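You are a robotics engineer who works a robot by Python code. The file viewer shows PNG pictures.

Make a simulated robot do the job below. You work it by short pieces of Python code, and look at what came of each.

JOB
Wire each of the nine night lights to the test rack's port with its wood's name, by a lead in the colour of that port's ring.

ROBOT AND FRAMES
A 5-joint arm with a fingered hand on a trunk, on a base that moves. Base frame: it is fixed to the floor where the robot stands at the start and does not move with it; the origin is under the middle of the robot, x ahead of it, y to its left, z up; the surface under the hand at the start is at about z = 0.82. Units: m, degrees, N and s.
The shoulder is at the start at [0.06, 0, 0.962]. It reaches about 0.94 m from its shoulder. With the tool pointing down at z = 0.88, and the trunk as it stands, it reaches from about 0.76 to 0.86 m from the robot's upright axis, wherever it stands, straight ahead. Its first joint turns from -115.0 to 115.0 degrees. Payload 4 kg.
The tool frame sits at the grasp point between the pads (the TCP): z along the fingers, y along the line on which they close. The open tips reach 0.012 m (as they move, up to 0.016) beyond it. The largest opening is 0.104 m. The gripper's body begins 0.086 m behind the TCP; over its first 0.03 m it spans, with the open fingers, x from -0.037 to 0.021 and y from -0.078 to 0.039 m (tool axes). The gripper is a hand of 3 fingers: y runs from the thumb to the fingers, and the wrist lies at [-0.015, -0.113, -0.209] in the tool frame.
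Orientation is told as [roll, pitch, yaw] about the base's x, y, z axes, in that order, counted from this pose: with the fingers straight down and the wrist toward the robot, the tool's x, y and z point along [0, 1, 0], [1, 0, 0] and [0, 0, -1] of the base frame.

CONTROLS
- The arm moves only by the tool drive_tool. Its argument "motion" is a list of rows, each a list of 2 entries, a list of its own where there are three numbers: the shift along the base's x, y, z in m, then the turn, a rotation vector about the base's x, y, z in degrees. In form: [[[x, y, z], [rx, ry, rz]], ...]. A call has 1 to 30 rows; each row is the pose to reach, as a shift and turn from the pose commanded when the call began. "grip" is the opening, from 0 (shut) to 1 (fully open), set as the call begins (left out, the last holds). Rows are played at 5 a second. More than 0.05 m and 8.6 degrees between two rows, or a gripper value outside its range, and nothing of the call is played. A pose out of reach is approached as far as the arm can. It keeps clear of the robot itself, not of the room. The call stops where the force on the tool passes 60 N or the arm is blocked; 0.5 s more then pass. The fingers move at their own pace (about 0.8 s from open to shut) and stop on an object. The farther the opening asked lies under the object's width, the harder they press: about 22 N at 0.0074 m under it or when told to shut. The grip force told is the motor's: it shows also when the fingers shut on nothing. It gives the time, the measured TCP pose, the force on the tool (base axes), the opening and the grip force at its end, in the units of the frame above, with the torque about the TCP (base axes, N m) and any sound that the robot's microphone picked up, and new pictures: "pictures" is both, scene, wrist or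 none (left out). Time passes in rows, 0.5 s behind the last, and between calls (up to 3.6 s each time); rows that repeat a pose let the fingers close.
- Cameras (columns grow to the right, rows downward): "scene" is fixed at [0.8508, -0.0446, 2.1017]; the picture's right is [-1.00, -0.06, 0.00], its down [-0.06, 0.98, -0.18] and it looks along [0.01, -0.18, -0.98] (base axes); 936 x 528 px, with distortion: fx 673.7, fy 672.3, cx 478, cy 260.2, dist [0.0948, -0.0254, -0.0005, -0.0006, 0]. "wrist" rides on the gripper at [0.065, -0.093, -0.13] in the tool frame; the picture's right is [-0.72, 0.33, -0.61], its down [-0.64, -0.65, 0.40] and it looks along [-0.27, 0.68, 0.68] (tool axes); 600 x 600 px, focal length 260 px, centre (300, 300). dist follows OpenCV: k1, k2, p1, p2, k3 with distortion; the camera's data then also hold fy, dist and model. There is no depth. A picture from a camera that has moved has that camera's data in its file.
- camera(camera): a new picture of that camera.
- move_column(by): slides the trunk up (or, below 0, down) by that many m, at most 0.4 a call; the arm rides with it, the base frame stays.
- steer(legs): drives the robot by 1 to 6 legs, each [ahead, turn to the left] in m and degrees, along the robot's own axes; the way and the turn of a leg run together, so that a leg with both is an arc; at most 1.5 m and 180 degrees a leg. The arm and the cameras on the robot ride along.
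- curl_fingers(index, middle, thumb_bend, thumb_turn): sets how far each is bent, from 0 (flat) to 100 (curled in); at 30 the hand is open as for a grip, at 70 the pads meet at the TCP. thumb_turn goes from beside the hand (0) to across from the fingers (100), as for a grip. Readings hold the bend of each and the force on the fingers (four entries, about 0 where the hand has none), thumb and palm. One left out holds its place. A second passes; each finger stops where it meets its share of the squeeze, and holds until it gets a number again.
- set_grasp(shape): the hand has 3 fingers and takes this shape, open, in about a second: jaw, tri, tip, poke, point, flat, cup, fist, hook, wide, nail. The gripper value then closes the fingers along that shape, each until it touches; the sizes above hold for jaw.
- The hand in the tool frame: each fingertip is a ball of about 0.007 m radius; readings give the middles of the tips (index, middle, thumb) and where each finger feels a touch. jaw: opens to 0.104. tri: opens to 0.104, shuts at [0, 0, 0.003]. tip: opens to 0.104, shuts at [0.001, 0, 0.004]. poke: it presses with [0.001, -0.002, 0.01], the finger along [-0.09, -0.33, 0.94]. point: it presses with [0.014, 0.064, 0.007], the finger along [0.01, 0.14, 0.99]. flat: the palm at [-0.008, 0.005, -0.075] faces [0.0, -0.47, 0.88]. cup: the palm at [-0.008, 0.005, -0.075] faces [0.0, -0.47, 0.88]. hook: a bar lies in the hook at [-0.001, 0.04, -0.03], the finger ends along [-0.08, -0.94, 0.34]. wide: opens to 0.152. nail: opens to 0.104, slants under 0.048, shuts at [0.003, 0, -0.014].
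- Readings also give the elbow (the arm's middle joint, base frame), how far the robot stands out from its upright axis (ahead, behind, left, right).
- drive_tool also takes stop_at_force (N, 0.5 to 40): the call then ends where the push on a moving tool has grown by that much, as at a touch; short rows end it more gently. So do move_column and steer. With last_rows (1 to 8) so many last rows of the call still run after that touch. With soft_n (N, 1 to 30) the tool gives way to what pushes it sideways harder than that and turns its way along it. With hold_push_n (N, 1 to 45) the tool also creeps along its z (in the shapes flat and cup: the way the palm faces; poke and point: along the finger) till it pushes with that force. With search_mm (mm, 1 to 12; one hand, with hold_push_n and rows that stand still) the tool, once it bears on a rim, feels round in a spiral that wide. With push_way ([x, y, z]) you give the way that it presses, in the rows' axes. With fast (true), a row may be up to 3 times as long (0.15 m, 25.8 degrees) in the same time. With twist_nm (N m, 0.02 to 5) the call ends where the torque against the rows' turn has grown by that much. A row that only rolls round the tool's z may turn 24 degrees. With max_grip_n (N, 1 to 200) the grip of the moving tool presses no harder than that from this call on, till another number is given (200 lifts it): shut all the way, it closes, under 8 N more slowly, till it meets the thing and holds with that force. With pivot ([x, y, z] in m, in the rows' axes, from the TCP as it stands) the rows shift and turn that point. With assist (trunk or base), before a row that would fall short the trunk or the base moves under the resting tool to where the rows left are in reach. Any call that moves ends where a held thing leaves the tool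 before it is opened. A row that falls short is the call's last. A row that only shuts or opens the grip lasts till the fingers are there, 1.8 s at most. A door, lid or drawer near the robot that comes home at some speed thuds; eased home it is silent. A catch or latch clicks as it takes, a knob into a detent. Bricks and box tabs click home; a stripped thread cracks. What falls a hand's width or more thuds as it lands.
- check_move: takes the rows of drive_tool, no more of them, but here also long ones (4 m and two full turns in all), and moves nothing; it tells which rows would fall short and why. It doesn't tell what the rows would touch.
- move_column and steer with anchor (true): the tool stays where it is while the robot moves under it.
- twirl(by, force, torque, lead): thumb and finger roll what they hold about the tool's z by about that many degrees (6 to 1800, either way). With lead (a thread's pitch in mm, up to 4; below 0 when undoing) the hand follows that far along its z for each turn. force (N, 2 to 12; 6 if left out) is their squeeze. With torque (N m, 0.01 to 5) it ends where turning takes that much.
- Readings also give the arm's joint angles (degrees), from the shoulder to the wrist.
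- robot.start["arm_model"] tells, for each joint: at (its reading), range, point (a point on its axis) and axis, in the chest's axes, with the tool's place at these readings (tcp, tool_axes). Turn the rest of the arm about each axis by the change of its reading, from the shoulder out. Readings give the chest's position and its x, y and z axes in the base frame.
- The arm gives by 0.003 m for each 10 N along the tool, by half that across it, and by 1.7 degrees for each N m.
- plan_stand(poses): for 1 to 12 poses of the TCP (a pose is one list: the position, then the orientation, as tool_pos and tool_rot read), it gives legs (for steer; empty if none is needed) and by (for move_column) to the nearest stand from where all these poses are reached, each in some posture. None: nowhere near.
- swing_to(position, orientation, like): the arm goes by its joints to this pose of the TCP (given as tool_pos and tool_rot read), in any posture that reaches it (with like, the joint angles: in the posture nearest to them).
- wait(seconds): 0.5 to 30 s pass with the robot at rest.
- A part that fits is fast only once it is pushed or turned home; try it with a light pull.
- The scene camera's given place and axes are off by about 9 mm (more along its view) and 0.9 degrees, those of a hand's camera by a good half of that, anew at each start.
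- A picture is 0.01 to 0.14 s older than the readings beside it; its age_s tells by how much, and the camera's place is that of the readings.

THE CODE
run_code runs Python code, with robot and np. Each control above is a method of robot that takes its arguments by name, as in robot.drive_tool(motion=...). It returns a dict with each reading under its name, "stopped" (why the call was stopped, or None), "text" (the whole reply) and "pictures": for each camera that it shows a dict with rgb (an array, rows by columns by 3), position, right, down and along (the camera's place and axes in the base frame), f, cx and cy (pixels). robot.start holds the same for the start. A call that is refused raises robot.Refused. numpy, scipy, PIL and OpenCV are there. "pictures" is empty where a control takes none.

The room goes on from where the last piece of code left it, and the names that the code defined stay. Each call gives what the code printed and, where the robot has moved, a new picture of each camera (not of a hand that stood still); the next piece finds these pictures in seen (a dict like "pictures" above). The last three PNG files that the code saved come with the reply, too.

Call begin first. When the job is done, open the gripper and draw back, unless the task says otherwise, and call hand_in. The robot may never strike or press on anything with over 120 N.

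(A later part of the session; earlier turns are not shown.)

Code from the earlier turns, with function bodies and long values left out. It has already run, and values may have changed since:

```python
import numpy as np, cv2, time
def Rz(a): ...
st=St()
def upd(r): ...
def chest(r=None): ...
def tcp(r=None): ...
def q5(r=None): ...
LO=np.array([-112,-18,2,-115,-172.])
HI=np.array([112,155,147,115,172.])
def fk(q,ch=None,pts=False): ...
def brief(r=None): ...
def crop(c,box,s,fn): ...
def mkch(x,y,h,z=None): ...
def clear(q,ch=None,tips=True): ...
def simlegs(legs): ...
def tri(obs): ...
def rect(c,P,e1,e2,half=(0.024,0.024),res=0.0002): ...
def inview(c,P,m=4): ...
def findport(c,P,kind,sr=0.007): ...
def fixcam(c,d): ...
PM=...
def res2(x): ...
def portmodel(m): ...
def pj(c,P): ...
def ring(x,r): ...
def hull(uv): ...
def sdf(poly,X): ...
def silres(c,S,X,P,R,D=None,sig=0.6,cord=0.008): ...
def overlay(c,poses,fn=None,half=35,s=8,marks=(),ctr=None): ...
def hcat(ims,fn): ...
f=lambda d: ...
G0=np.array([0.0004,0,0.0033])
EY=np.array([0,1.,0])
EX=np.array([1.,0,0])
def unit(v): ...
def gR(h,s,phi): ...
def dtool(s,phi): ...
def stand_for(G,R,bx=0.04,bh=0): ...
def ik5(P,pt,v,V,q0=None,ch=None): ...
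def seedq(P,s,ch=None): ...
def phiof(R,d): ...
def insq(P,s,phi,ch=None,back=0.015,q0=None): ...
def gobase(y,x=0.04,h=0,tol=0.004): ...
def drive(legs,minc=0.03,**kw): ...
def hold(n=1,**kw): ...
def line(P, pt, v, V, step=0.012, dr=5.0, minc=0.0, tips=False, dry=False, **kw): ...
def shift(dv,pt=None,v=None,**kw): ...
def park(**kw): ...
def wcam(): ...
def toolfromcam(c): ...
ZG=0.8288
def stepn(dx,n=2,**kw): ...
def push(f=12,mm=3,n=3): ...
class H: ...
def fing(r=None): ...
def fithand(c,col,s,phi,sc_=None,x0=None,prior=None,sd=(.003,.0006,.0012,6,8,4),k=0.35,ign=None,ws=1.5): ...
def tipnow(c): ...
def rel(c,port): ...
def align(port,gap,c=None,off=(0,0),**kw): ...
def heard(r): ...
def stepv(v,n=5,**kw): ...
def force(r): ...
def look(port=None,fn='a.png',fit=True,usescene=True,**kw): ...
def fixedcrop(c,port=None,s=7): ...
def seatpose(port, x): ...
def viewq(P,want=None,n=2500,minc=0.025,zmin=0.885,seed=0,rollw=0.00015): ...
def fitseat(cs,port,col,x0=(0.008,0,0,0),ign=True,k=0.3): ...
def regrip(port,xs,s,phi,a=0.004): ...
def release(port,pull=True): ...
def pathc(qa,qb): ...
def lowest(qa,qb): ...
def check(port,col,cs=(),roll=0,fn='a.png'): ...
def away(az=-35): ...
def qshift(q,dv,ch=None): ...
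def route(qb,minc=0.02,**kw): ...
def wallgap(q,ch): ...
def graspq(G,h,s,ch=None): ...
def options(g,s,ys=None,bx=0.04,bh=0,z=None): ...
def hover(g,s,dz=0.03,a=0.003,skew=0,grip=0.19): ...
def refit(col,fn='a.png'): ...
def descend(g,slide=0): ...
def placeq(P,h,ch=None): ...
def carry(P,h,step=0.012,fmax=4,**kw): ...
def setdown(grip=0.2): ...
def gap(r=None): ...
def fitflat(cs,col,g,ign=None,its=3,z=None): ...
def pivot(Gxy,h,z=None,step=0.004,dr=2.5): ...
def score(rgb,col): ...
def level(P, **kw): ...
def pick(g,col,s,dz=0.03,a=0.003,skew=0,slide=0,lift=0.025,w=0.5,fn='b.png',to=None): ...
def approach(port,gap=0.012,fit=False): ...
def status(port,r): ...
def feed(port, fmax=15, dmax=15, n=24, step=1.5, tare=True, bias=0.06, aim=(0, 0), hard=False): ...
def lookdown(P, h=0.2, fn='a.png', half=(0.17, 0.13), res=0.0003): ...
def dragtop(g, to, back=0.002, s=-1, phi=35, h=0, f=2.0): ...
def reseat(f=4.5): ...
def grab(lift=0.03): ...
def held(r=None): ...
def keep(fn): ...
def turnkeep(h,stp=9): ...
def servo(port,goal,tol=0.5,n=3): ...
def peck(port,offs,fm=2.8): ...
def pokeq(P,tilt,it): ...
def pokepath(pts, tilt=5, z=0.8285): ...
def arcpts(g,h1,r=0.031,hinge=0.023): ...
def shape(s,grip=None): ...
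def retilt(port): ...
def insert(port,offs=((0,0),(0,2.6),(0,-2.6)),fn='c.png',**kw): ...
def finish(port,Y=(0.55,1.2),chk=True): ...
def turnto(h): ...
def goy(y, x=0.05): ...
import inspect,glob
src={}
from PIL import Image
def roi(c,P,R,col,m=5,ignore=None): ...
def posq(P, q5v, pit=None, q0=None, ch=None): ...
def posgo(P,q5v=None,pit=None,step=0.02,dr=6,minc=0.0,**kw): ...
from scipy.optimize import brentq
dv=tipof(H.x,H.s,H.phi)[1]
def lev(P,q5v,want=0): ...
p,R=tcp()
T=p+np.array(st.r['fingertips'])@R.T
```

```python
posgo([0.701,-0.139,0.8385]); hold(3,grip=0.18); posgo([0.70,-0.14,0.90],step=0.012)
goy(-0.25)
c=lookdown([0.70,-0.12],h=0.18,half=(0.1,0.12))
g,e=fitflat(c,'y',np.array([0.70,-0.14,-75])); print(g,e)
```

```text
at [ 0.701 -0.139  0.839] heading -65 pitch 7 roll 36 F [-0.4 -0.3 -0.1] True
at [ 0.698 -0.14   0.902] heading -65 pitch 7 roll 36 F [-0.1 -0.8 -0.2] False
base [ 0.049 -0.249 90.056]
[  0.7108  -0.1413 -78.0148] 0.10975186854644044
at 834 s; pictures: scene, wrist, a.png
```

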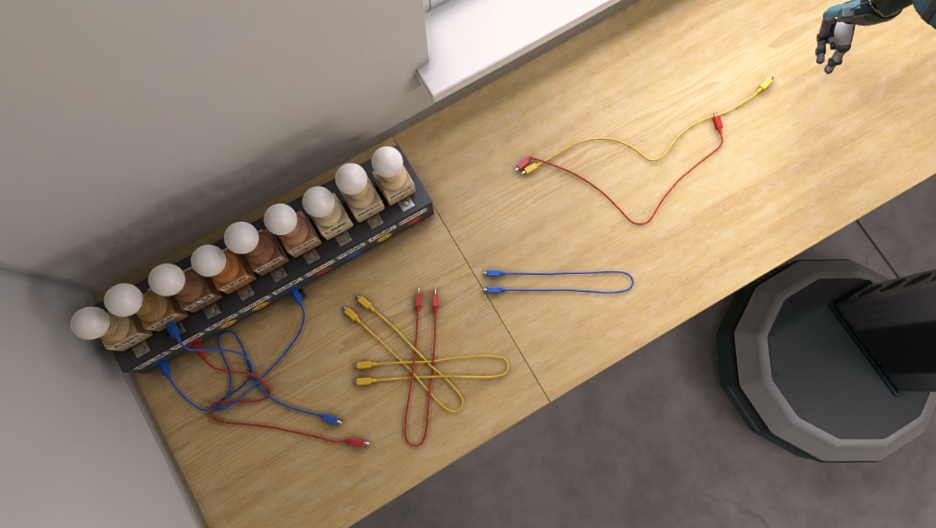

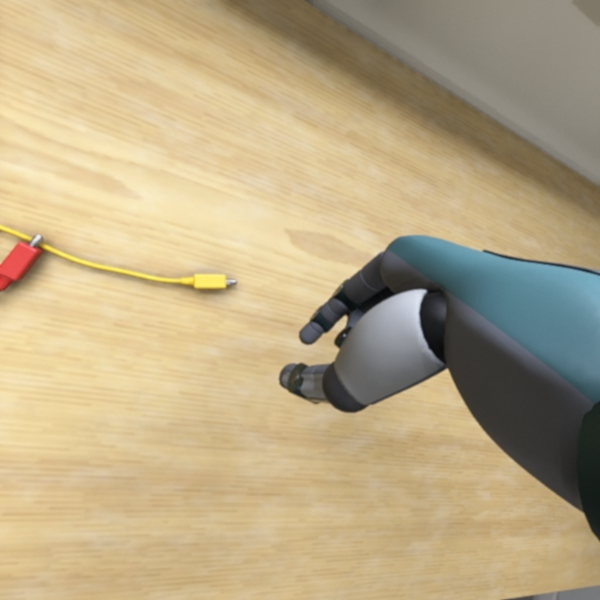

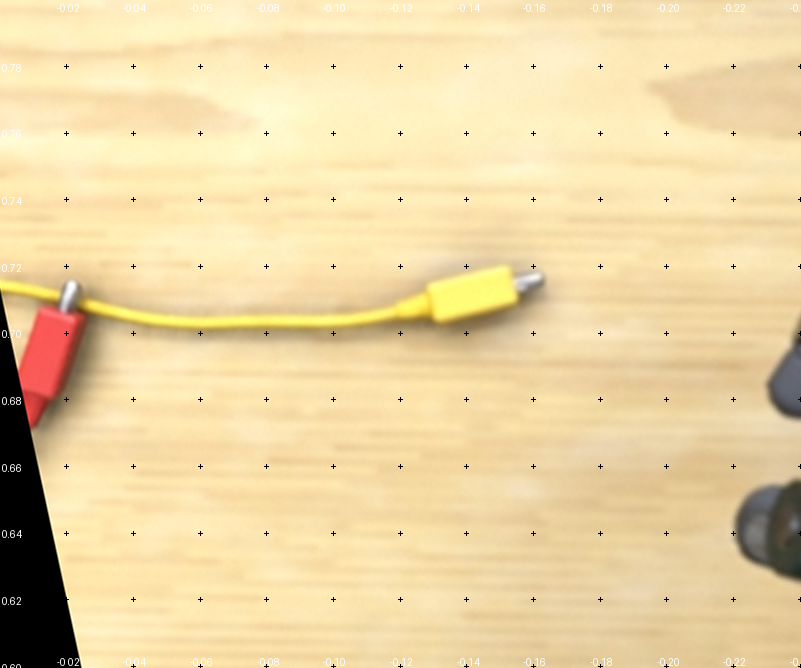

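```python
options(g,-1)
hover(g,-1); g2=refit('y')
for h in(-50,-40,-30): print(h,graspq(np.r_[0.715,-0.125,ZG],h,-1))
```

```text
None (array([ 87.,  44.,  88.,  11., -11.]), np.float64(6.5), (0.0158, 'bench', 10))
hover [ 86.  41.  88.  14. -10.] phi 6.3
refit [  0.7098  -0.1389 -78.6742] d [-0.9  2.4 -0.7] 0.193 0
-50 (array([ 83.3581,  42.419 ,  94.9927,  -3.4564, -43.4222]), np.float64(29.655871219920307))
-40 (array([ 82.5942,  42.106 , 101.97  , -18.8178, -57.8265]), np.float64(43.72128237325374))
-30 (array([ 81.7072,  49.0225, 109.8998, -54.7919, -79.0779]), np.float64(72.20807246207306))
at 838 s; pictures: scene, wrist, a.png
```

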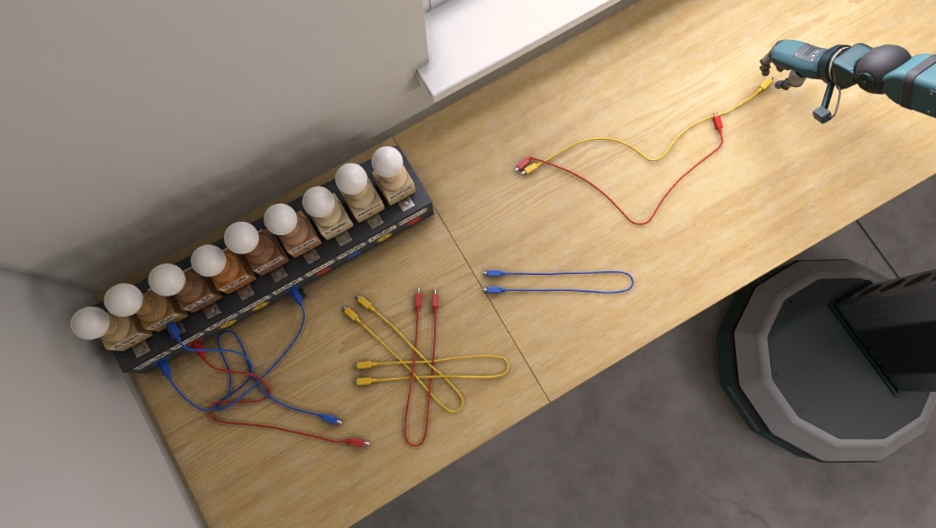

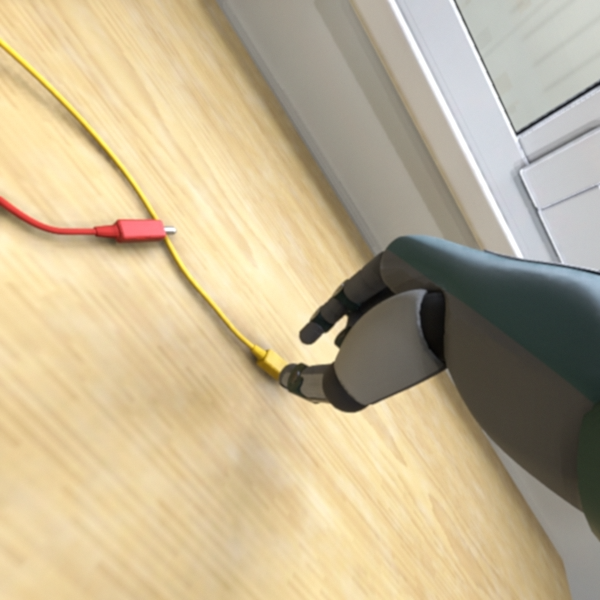

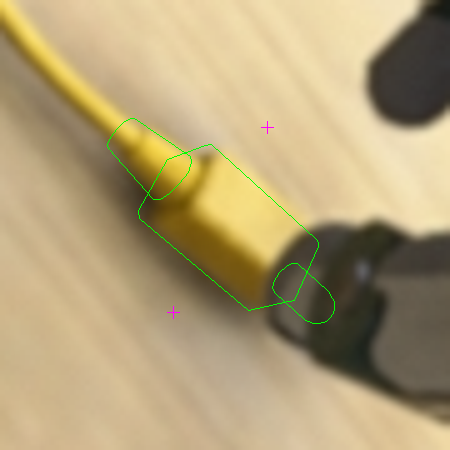

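```python
descend(0.5*(g2+H.g)); hold(3,grip=0,max_grip_n=6); fing()
pivot([0.716,-0.128],-40,z=0.8294)
ok=grab(0.025); print(ok,H.x); H.xp=H.x.copy()
c,xh=look(None,fn='b.png',prior=H.xp,sd=(.002,.001,.0008,8,8,5),usescene=False)
```

```text
down k 1 err along,left,up [0.9 0.2 0.5] [0.0, 0.0, 0.0, 0.1, 1.4, 0.1]
  w 0.0172 g 6.3 ff 2.6 2.7 tips [0.0011, 0.0123, 0.003] [0.0004, -0.0117, 0.0013] touch [[0.0015, 0.0059, 0.0029], None, [0.0013, -0.0059, 0.0017]] F [ 0.1 -0.2 -0. ]
pivot phi 43.9 [ 0.7164 -0.1281  0.8304]
  w 0.0153 g 5.9 ff 2.9 2.8 tips [0.0014, 0.0112, 0.0027] [0.0006, -0.0126, 0.0019] touch [[0.0015, 0.0062, 0.0029], None, [0.0002, -0.0056, 0.0021]] F [ 0.8 -0.6  2.3]
  w 0.0103 g 12.2 ff 9.6 9.6 tips [0.0003, 0.009, 0.0032] [0.0, -0.0106, 0.0023] touch [[0.0015, 0.0062, 0.0025], None, [0.0002, -0.0062, 0.003]] F [-0.1 -0.8  0.1]
True [ 0.0021  0.     -0.0022  0.      0.      0.    ]
a,l,u [ 1.  -0.1 -1.2] r,p,y [-9.1 -8.6  7. ] 0.212
at 849 s; pictures: scene, wrist, b.png
```

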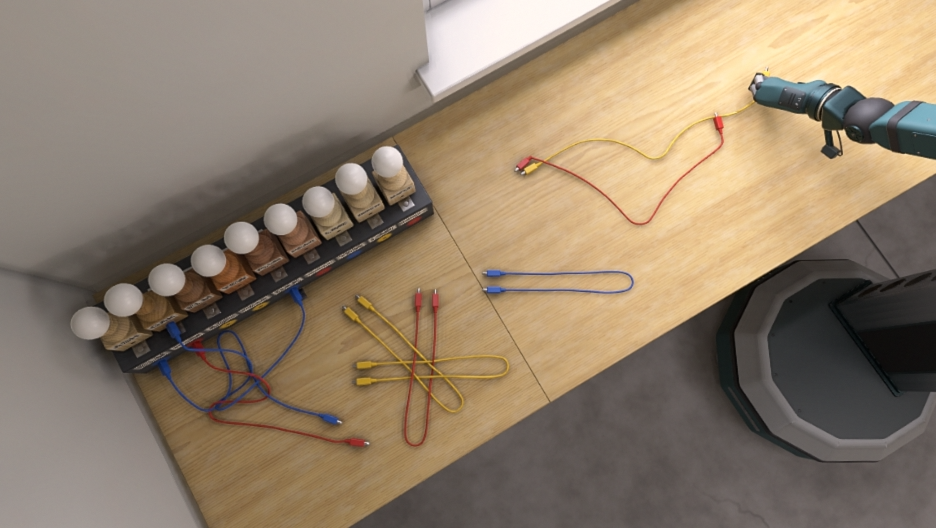

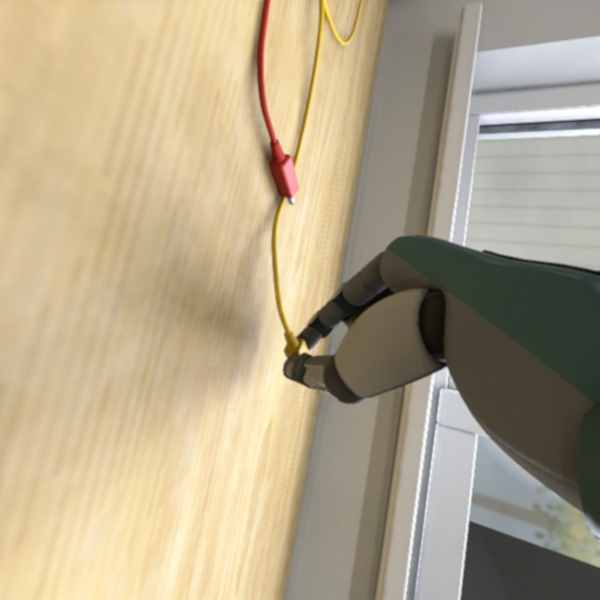

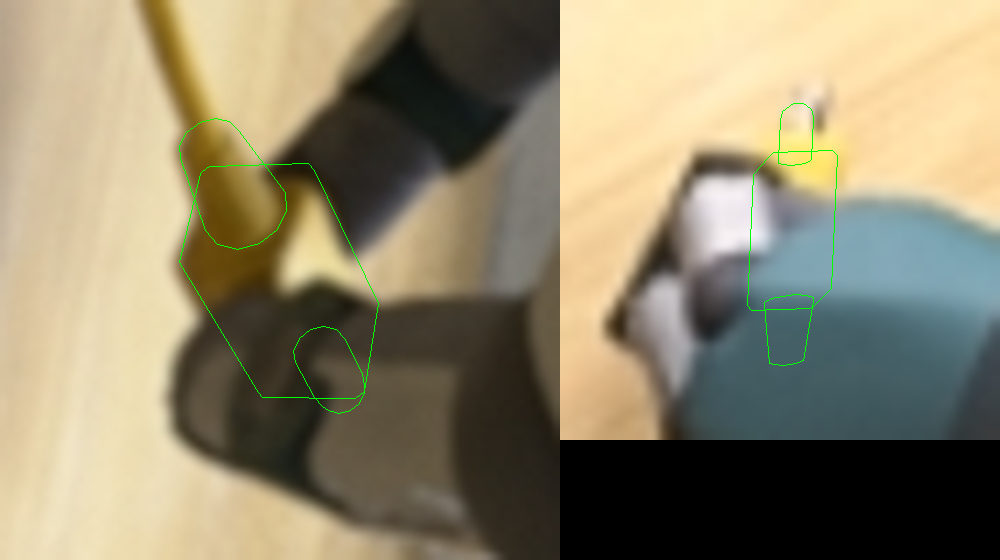

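```python
cref=c
posgo([0.77,-0.11,0.87]); posgo([0.78,-0.08,1.02],pit=105)
goy(0.08)
posgo([0.78,0.30,1.2],pit=90)
```

```text
at [ 0.77  -0.111  0.871] heading -39 pitch -0 roll 0 F [-0.4 -0.4 -0.3] True
at [ 0.78  -0.08   1.019] heading -39 pitch 14 roll -15 F [-0.4  0.5 -0.8] True
base [ 0.049  0.073 89.986]
at [0.78  0.301 1.201] heading -38 pitch 23 roll -25 F [-0.   0.5 -0.4] True
at 858 s; pictures: scene, wrist
```

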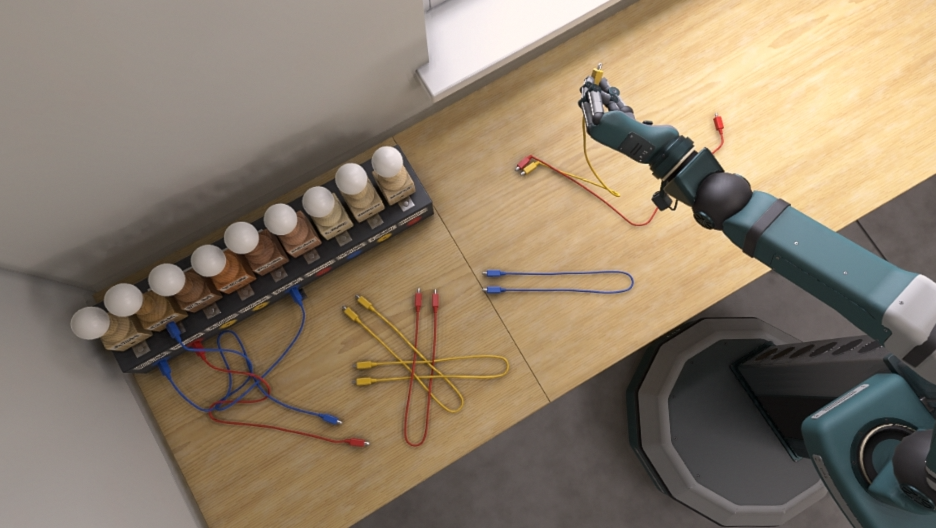

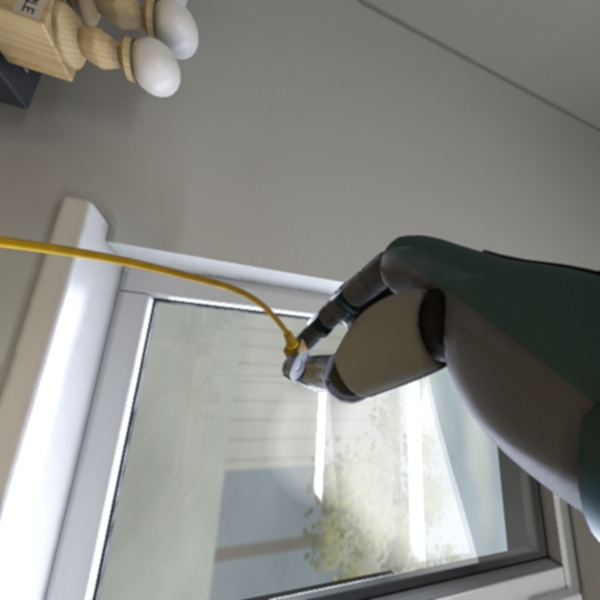

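```python
upd(robot.move_column(by=0.12)); brief()
posgo([0.79,0.33,1.39],pit=90,step=0.008)
hold(6)
s_=scene(); crop(s_,(480,60,680,240),'a.png',s=5) if False else None
Image.fromarray(s_['rgb'][40:260,440:720]).resize((1120,880),Image.BICUBIC).save('a.png')
```

```text
t 860.0 stop None | p [0.7771 0.301  1.3215] q [ 75.3  23.3  88.3 -21.7 -58.4] F [-0.3 -0.9  0.4] w 0.01 g 12.2 | chest [0.0488 0.0722 1.1507] 89.99 
at [0.788 0.332 1.393] heading -36 pitch 23 roll -25 F [ 0.6 -0.3 -0.5] True
at 864 s; pictures: scene, wrist, a.png
```

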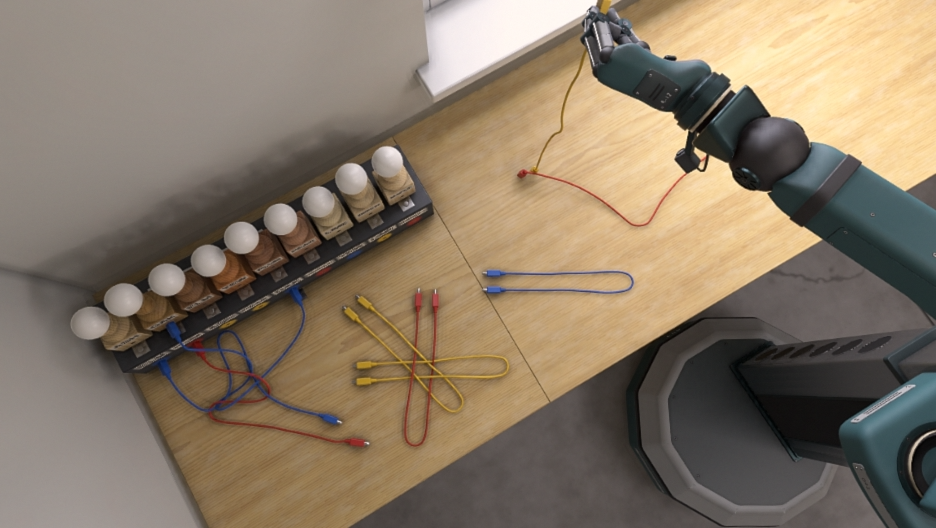

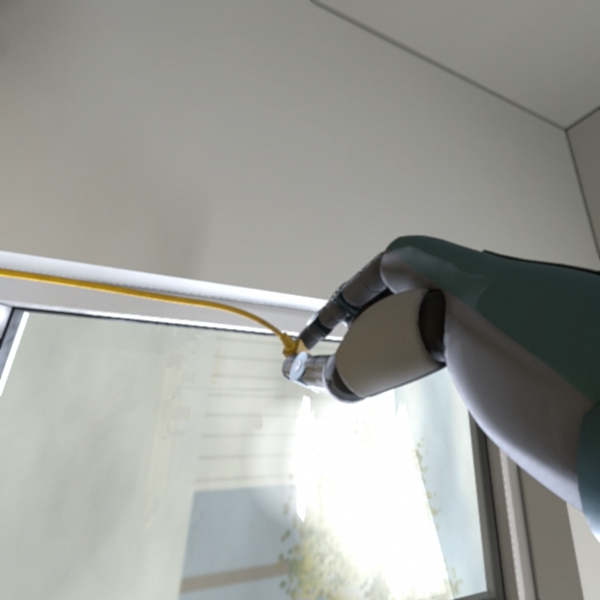

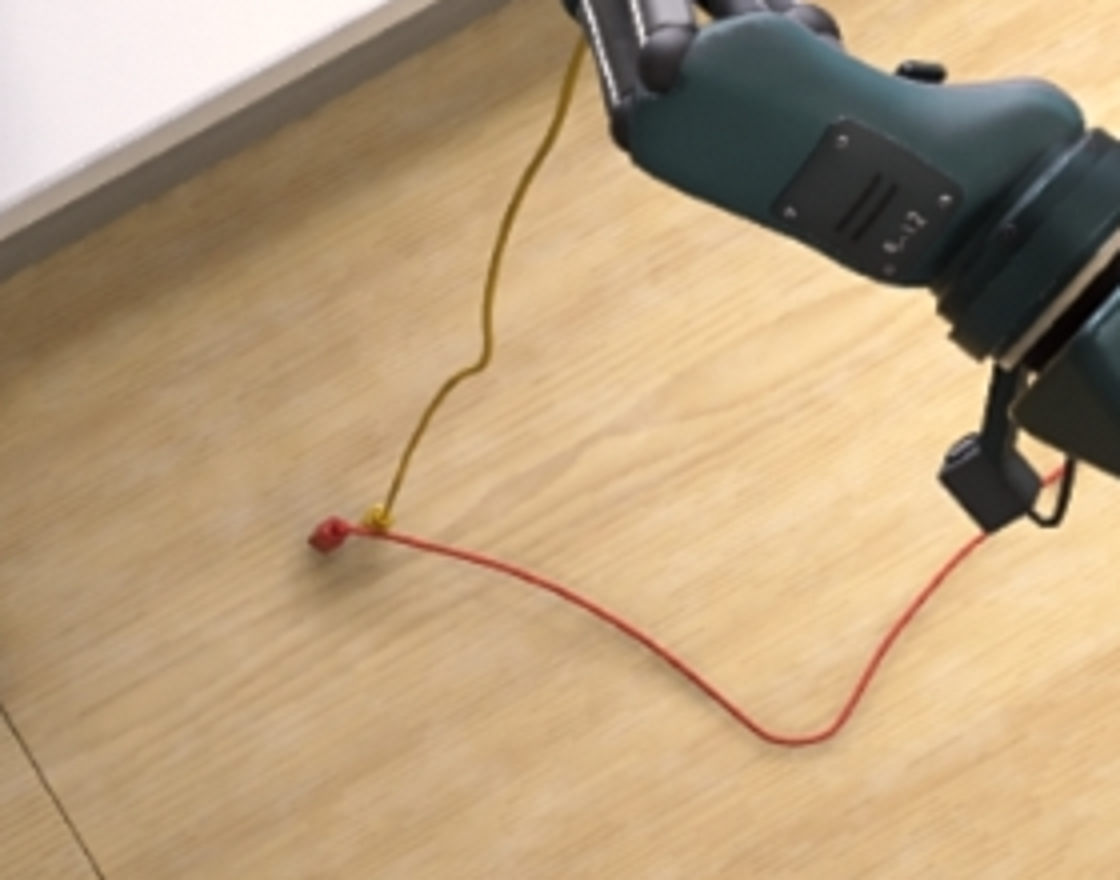

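```python
posgo([0.73,0.42,1.38],pit=90,step=0.02); hold(6)
s_=scene(); Image.fromarray(s_['rgb'][80:300,400:680]).resize((1120,880),Image.BICUBIC).save('a.png')
```

```text
at [0.732 0.421 1.381] heading -28 pitch 23 roll -25 F [ 0.7 -0.9 -0.6] True
at 871 s; pictures: scene, wrist, a.png
```

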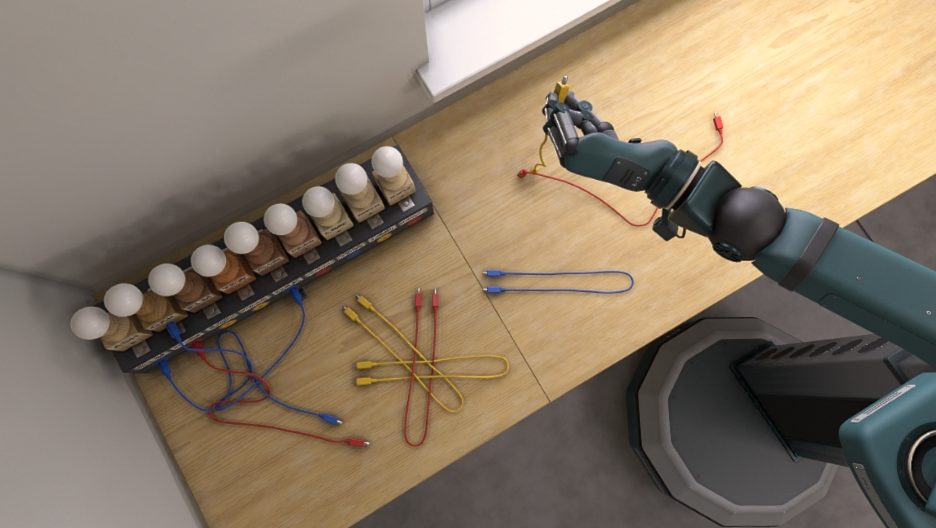

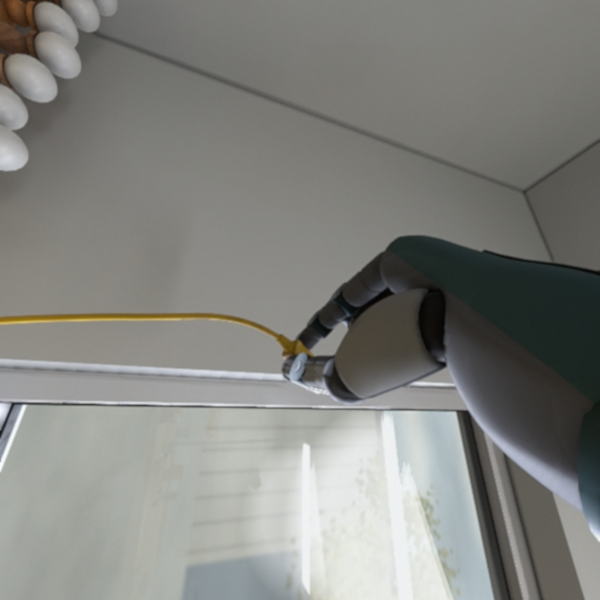

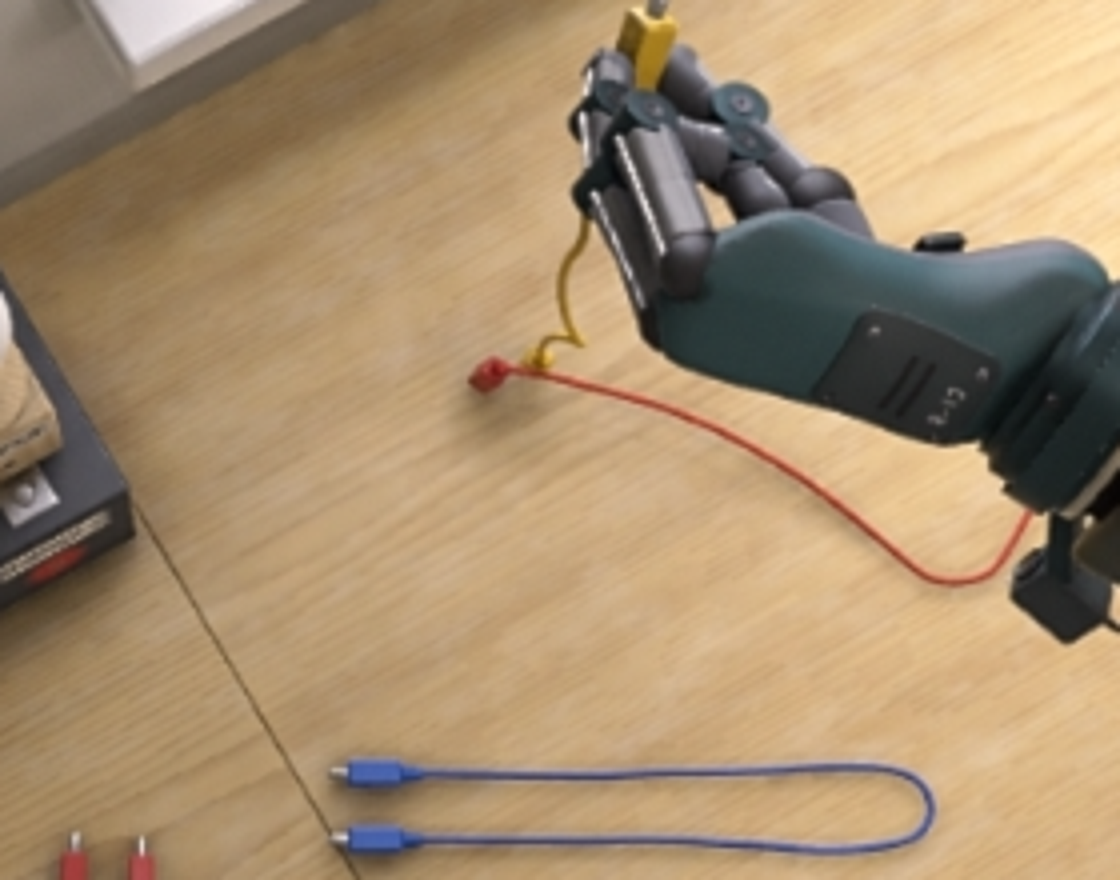

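```python
posgo([0.66,0.48,1.385],pit=90,step=0.015); hold(6)
s_=scene(); Image.fromarray(s_['rgb'][80:300,400:680]).resize((1120,880),Image.BICUBIC).save('a.png')
```

```text
at [0.659 0.482 1.384] heading -21 pitch 23 roll -25 F [-1.4 -0.4 -0.5] True
at 874 s; pictures: scene, wrist, a.png
```

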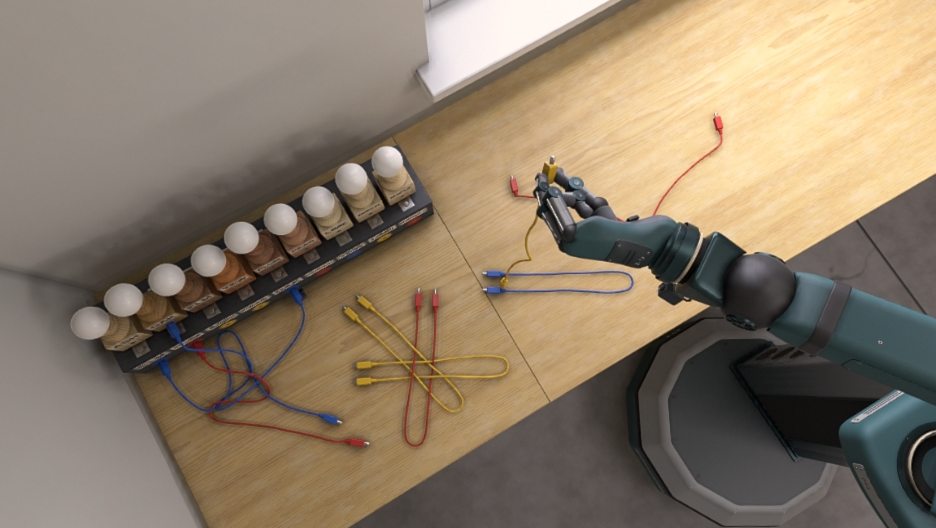

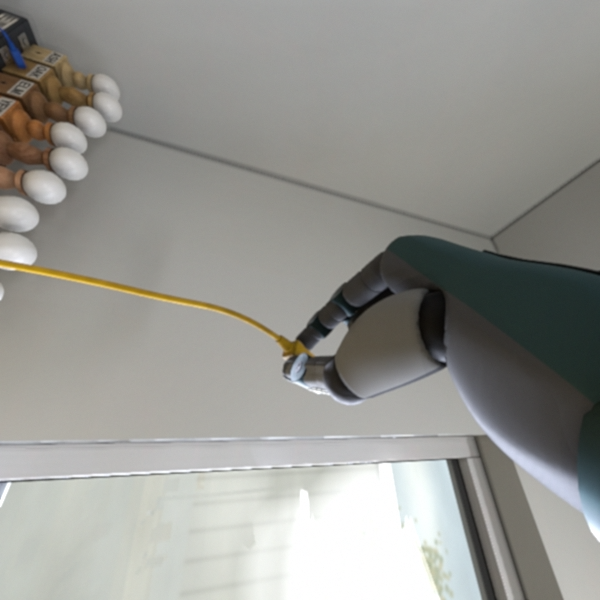

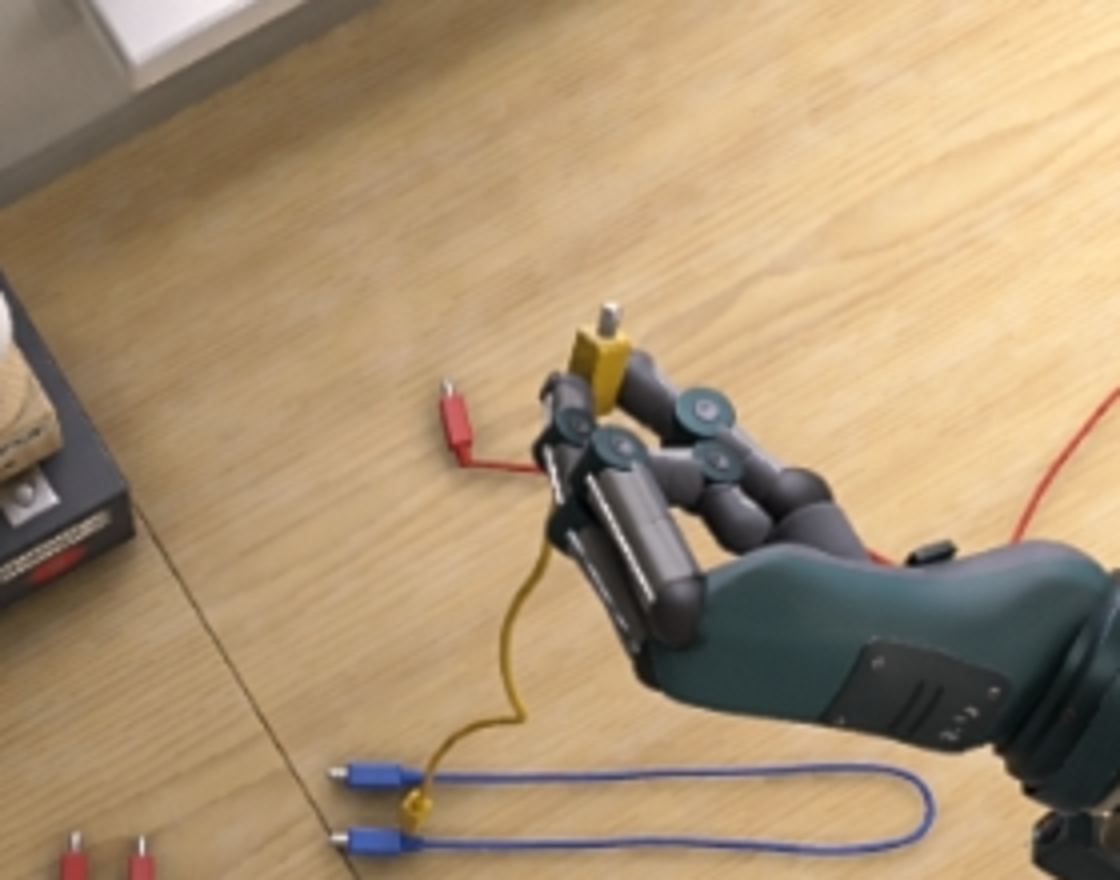

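```python
upd(robot.move_column(by=0.06))
goy(0.42); p,R=tcp(); print(p)
posgo([0.66,0.58,1.44],step=0.015)
goy(0.72); print(tcp()[0],held())
```

```text
base [ 0.049  0.425 89.684]
[0.6601 0.829  1.4451]
at [0.661 0.579 1.442] heading -42 pitch 24 roll -25 F [0.  0.4 0.6] True
base [ 0.051  0.722 89.94 ]
[0.657  0.8791 1.4442] True
at 885 s; pictures: scene, wrist
```

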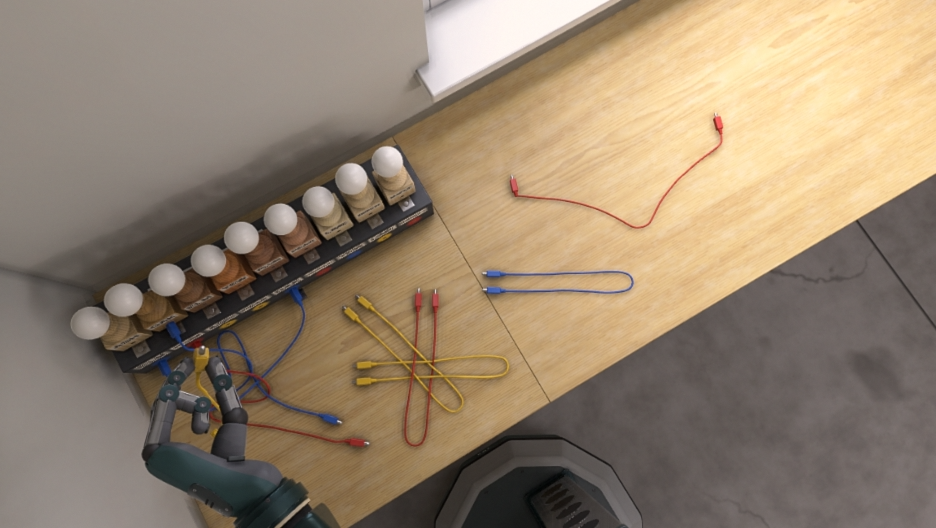

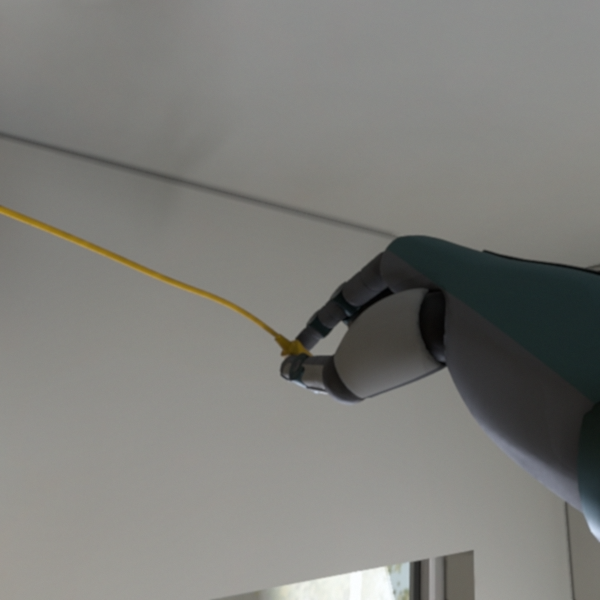

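```python
posgo([0.68,0.83,1.44],step=0.015)
turnkeep(12); brief(); print(held())
```

```text
at [0.681 0.831 1.438] heading -46 pitch 24 roll -24 F [ 0.2  0.5 -0.4] True
base [ 0.051  0.723 11.997]
t 915.7 stop None | p [0.6765 0.8289 1.4425] q [  0.3  -7.4 117.5 -21.7 -58.7] F [-0.9 -0.1 -0.6] w 0.0106 g 11.9 | chest [0.0509 0.7227 1.2125] 12.0 
True
at 916 s; pictures: scene, wrist
```

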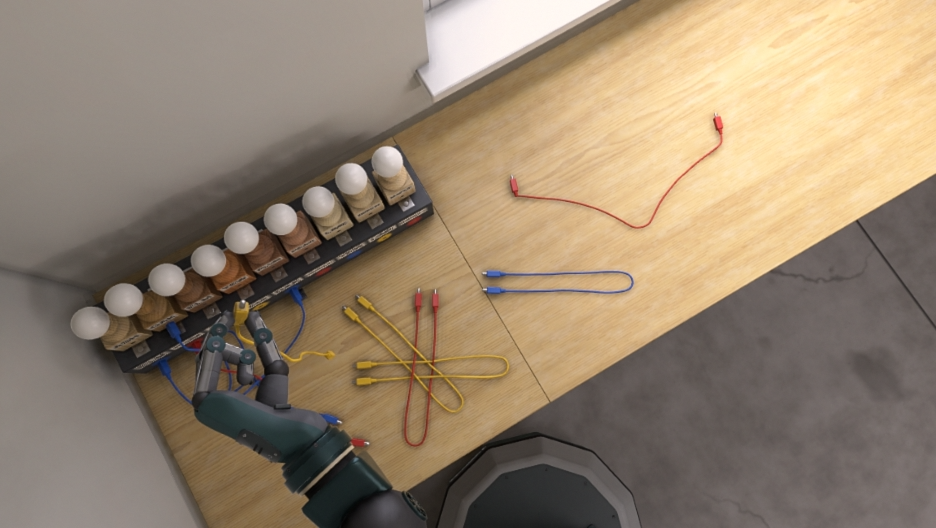

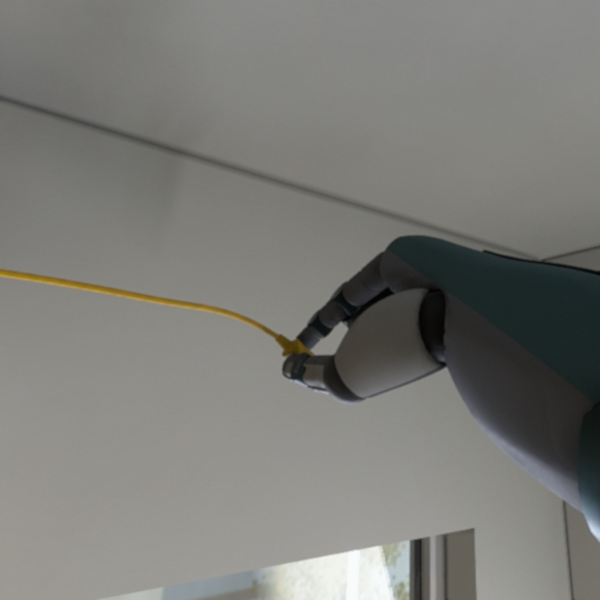

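```python
s_=scene(); top(s_,'a.png',Y=(0.7,1.2),X=(0.45,0.9),res=0.0005,z=0.89) if 'z' in inspect.signature(top).parameters else print(src['top'][1])
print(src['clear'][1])
```

```text
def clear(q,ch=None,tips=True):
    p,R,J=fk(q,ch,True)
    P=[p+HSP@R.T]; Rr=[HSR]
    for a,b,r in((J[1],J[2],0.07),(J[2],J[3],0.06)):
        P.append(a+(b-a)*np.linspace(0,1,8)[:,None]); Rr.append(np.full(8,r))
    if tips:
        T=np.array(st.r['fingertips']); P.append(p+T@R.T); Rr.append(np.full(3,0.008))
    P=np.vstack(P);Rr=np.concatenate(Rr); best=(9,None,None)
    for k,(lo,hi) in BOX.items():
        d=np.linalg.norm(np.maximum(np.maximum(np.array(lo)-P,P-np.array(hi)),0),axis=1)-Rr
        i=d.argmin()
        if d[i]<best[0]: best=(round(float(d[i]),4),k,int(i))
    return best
at 917 s; pictures: a.png
```

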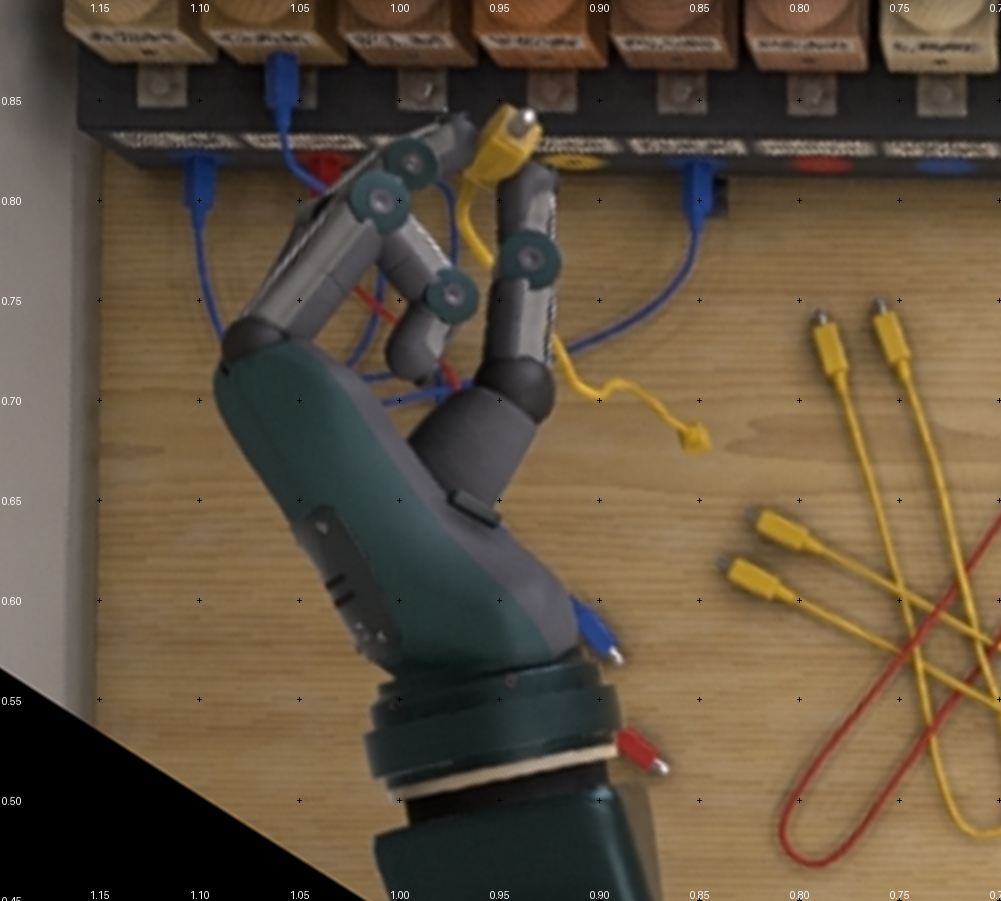

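```python
posgo([0.69,0.835,1.44],step=0.006); hold(5)
upd(robot.move_column(by=-0.04)); p,R=tcp(); posgo([p[0],p[1],1.378],step=0.006)
posgo([0.655,0.94,1.335],step=0.012); upd(robot.move_column(by=-0.06))
posgo([0.61,1.0,1.17],pit=98,step=0.015)
s_=scene(); top(s_,'a.png',Y=(0.7,1.2),X=(0.45,0.9),res=0.0005); brief()
```

```text
at [0.691 0.834 1.439] heading -41 pitch 25 roll -26 F [-0.4  0.  -0.5] True
at [0.686 0.832 1.378] heading -41 pitch 25 roll -26 F [ 0.1 -0.6  0.1] True
at [0.653 0.938 1.335] heading -30 pitch 25 roll -25 F [-0.  -0.6 -0.1] True
at [0.611 1.001 1.169] heading -20 pitch 19 roll -19 F [ 0.1 -1.1  0. ] True
t 927.5 stop None | p [0.6079 1.001  1.1705] q [-18.3   2.7 130.9 -35.7 -58.9] F [ 0.1 -1.1  0. ] w 0.0112 g 11.7 | chest [0.0495 0.722  1.1153] 12.0
at 928 s; pictures: scene, wrist, a.png
```

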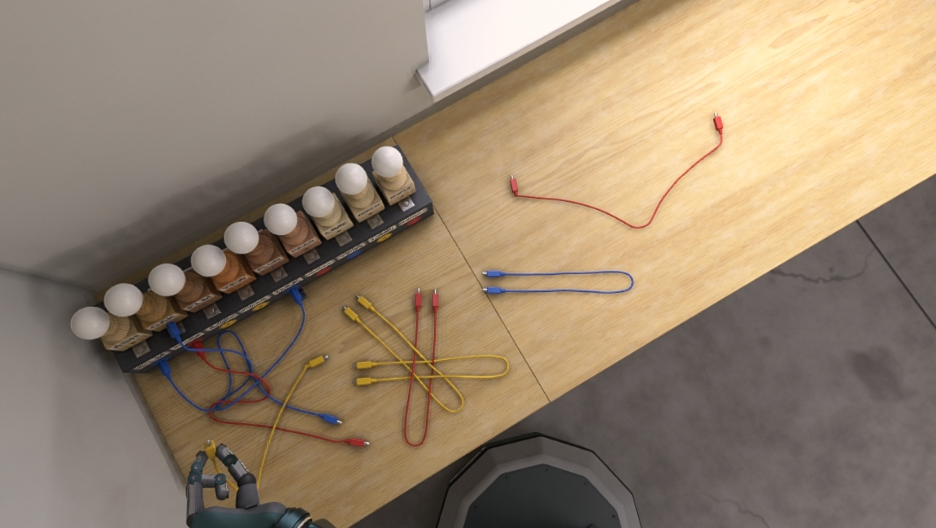

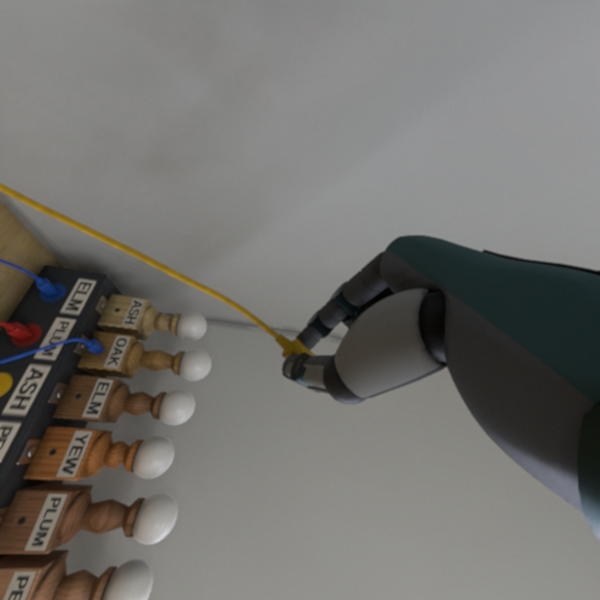

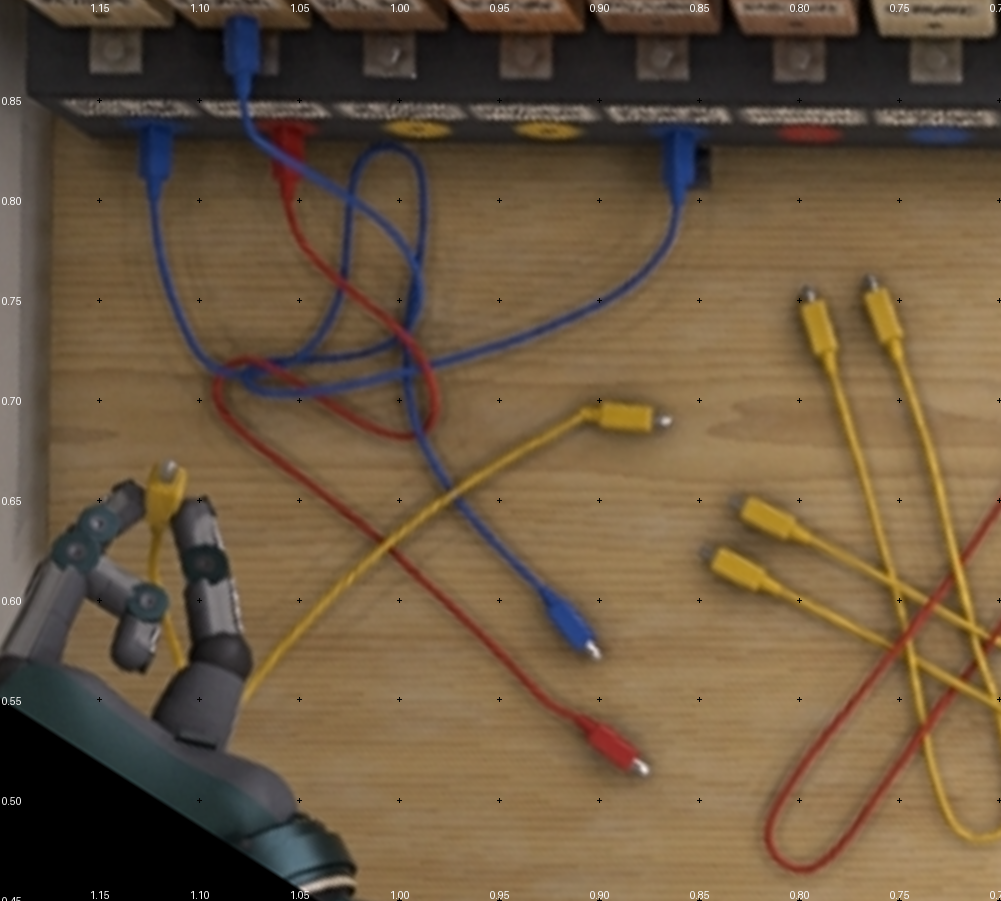

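```python
G=np.array([0.63,1.085,ZG])
for G in([0.63,1.085,ZG],[0.60,1.07,ZG],[0.60,1.085,ZG]):
  for h in(-18,-14,-10):
    q,phi=graspq(np.array(G),h,-1); print(G,h,None if q is None else (q.round(0),round(phi),clear(q,chest(),False)))
print(insq(PM['L0'],-1,44)); q=insq(PM['L0'],-1,44,back=0.017)[0]; print(clear(q,chest(),False),np.degrees(np.arcsin(-fk(q)[1][2,1])))
```

```text
[0.63, 1.085, 0.8288] -18 (array([-23.,  49., 104., -21., -48.]), 34, (0.0124, 'bench', 10))
[0.63, 1.085, 0.8288] -14 (array([-24.,  49., 106., -28., -54.]), 40, (0.0113, 'bench', 10))
[0.63, 1.085, 0.8288] -10 (array([-24.,  50., 109., -36., -60.]), 46, (0.0099, 'bench', 10))
[0.6, 1.07, 0.8288] -18 (array([-24.,  46., 111., -25., -47.]), 33, (0.0125, 'bench', 10))
[0.6, 1.07, 0.8288] -14 (array([-24.,  46., 113., -31., -53.]), 39, (0.0115, 'bench', 10))
[0.6, 1.07, 0.8288] -10 (array([-25.,  48., 115., -39., -59.]), 45, (0.0101, 'bench', 10))
[0.6, 1.085, 0.8288] -18 (array([-25.,  46., 109., -22., -46.]), 32, (0.0128, 'bench', 10))
[0.6, 1.085, 0.8288] -14 (array([-25.,  47., 111., -28., -51.]), 37, (0.0118, 'bench', 10))
[0.6, 1.085, 0.8288] -10 (array([-26.,  48., 113., -35., -57.]), 43, (0.0105, 'bench', 10))
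(array([-17.448 ,  76.5236,  25.6473,  37.9142, -82.9959]), 2.5699682162655458e-09)
(0.0069, 'side', 13) 23.46676081875269
at 928 s; pictures: none, as the robot has not moved
```

```python
Y_=gR(-11,-1,0)[:,1]
line(np.array([0.61,1.06,0.95]),G0,EY,Y_,step=0.02); line(np.array([0.61,1.08,0.852]),G0,EY,Y_,step=0.012); hold(2)
c=wcam(); s_=scene(); p,R=tcp(); print(phiof(R,Rz(-11)@EX),q5())
top(s_,'a.png',Y=(0.7,1.2),X=(0.42,0.9),res=0.0005)
```

```text
43.500174533013805 [-24.7  44.5 113.  -32.2 -57.4]
at 933 s; pictures: scene, wrist, a.png
```

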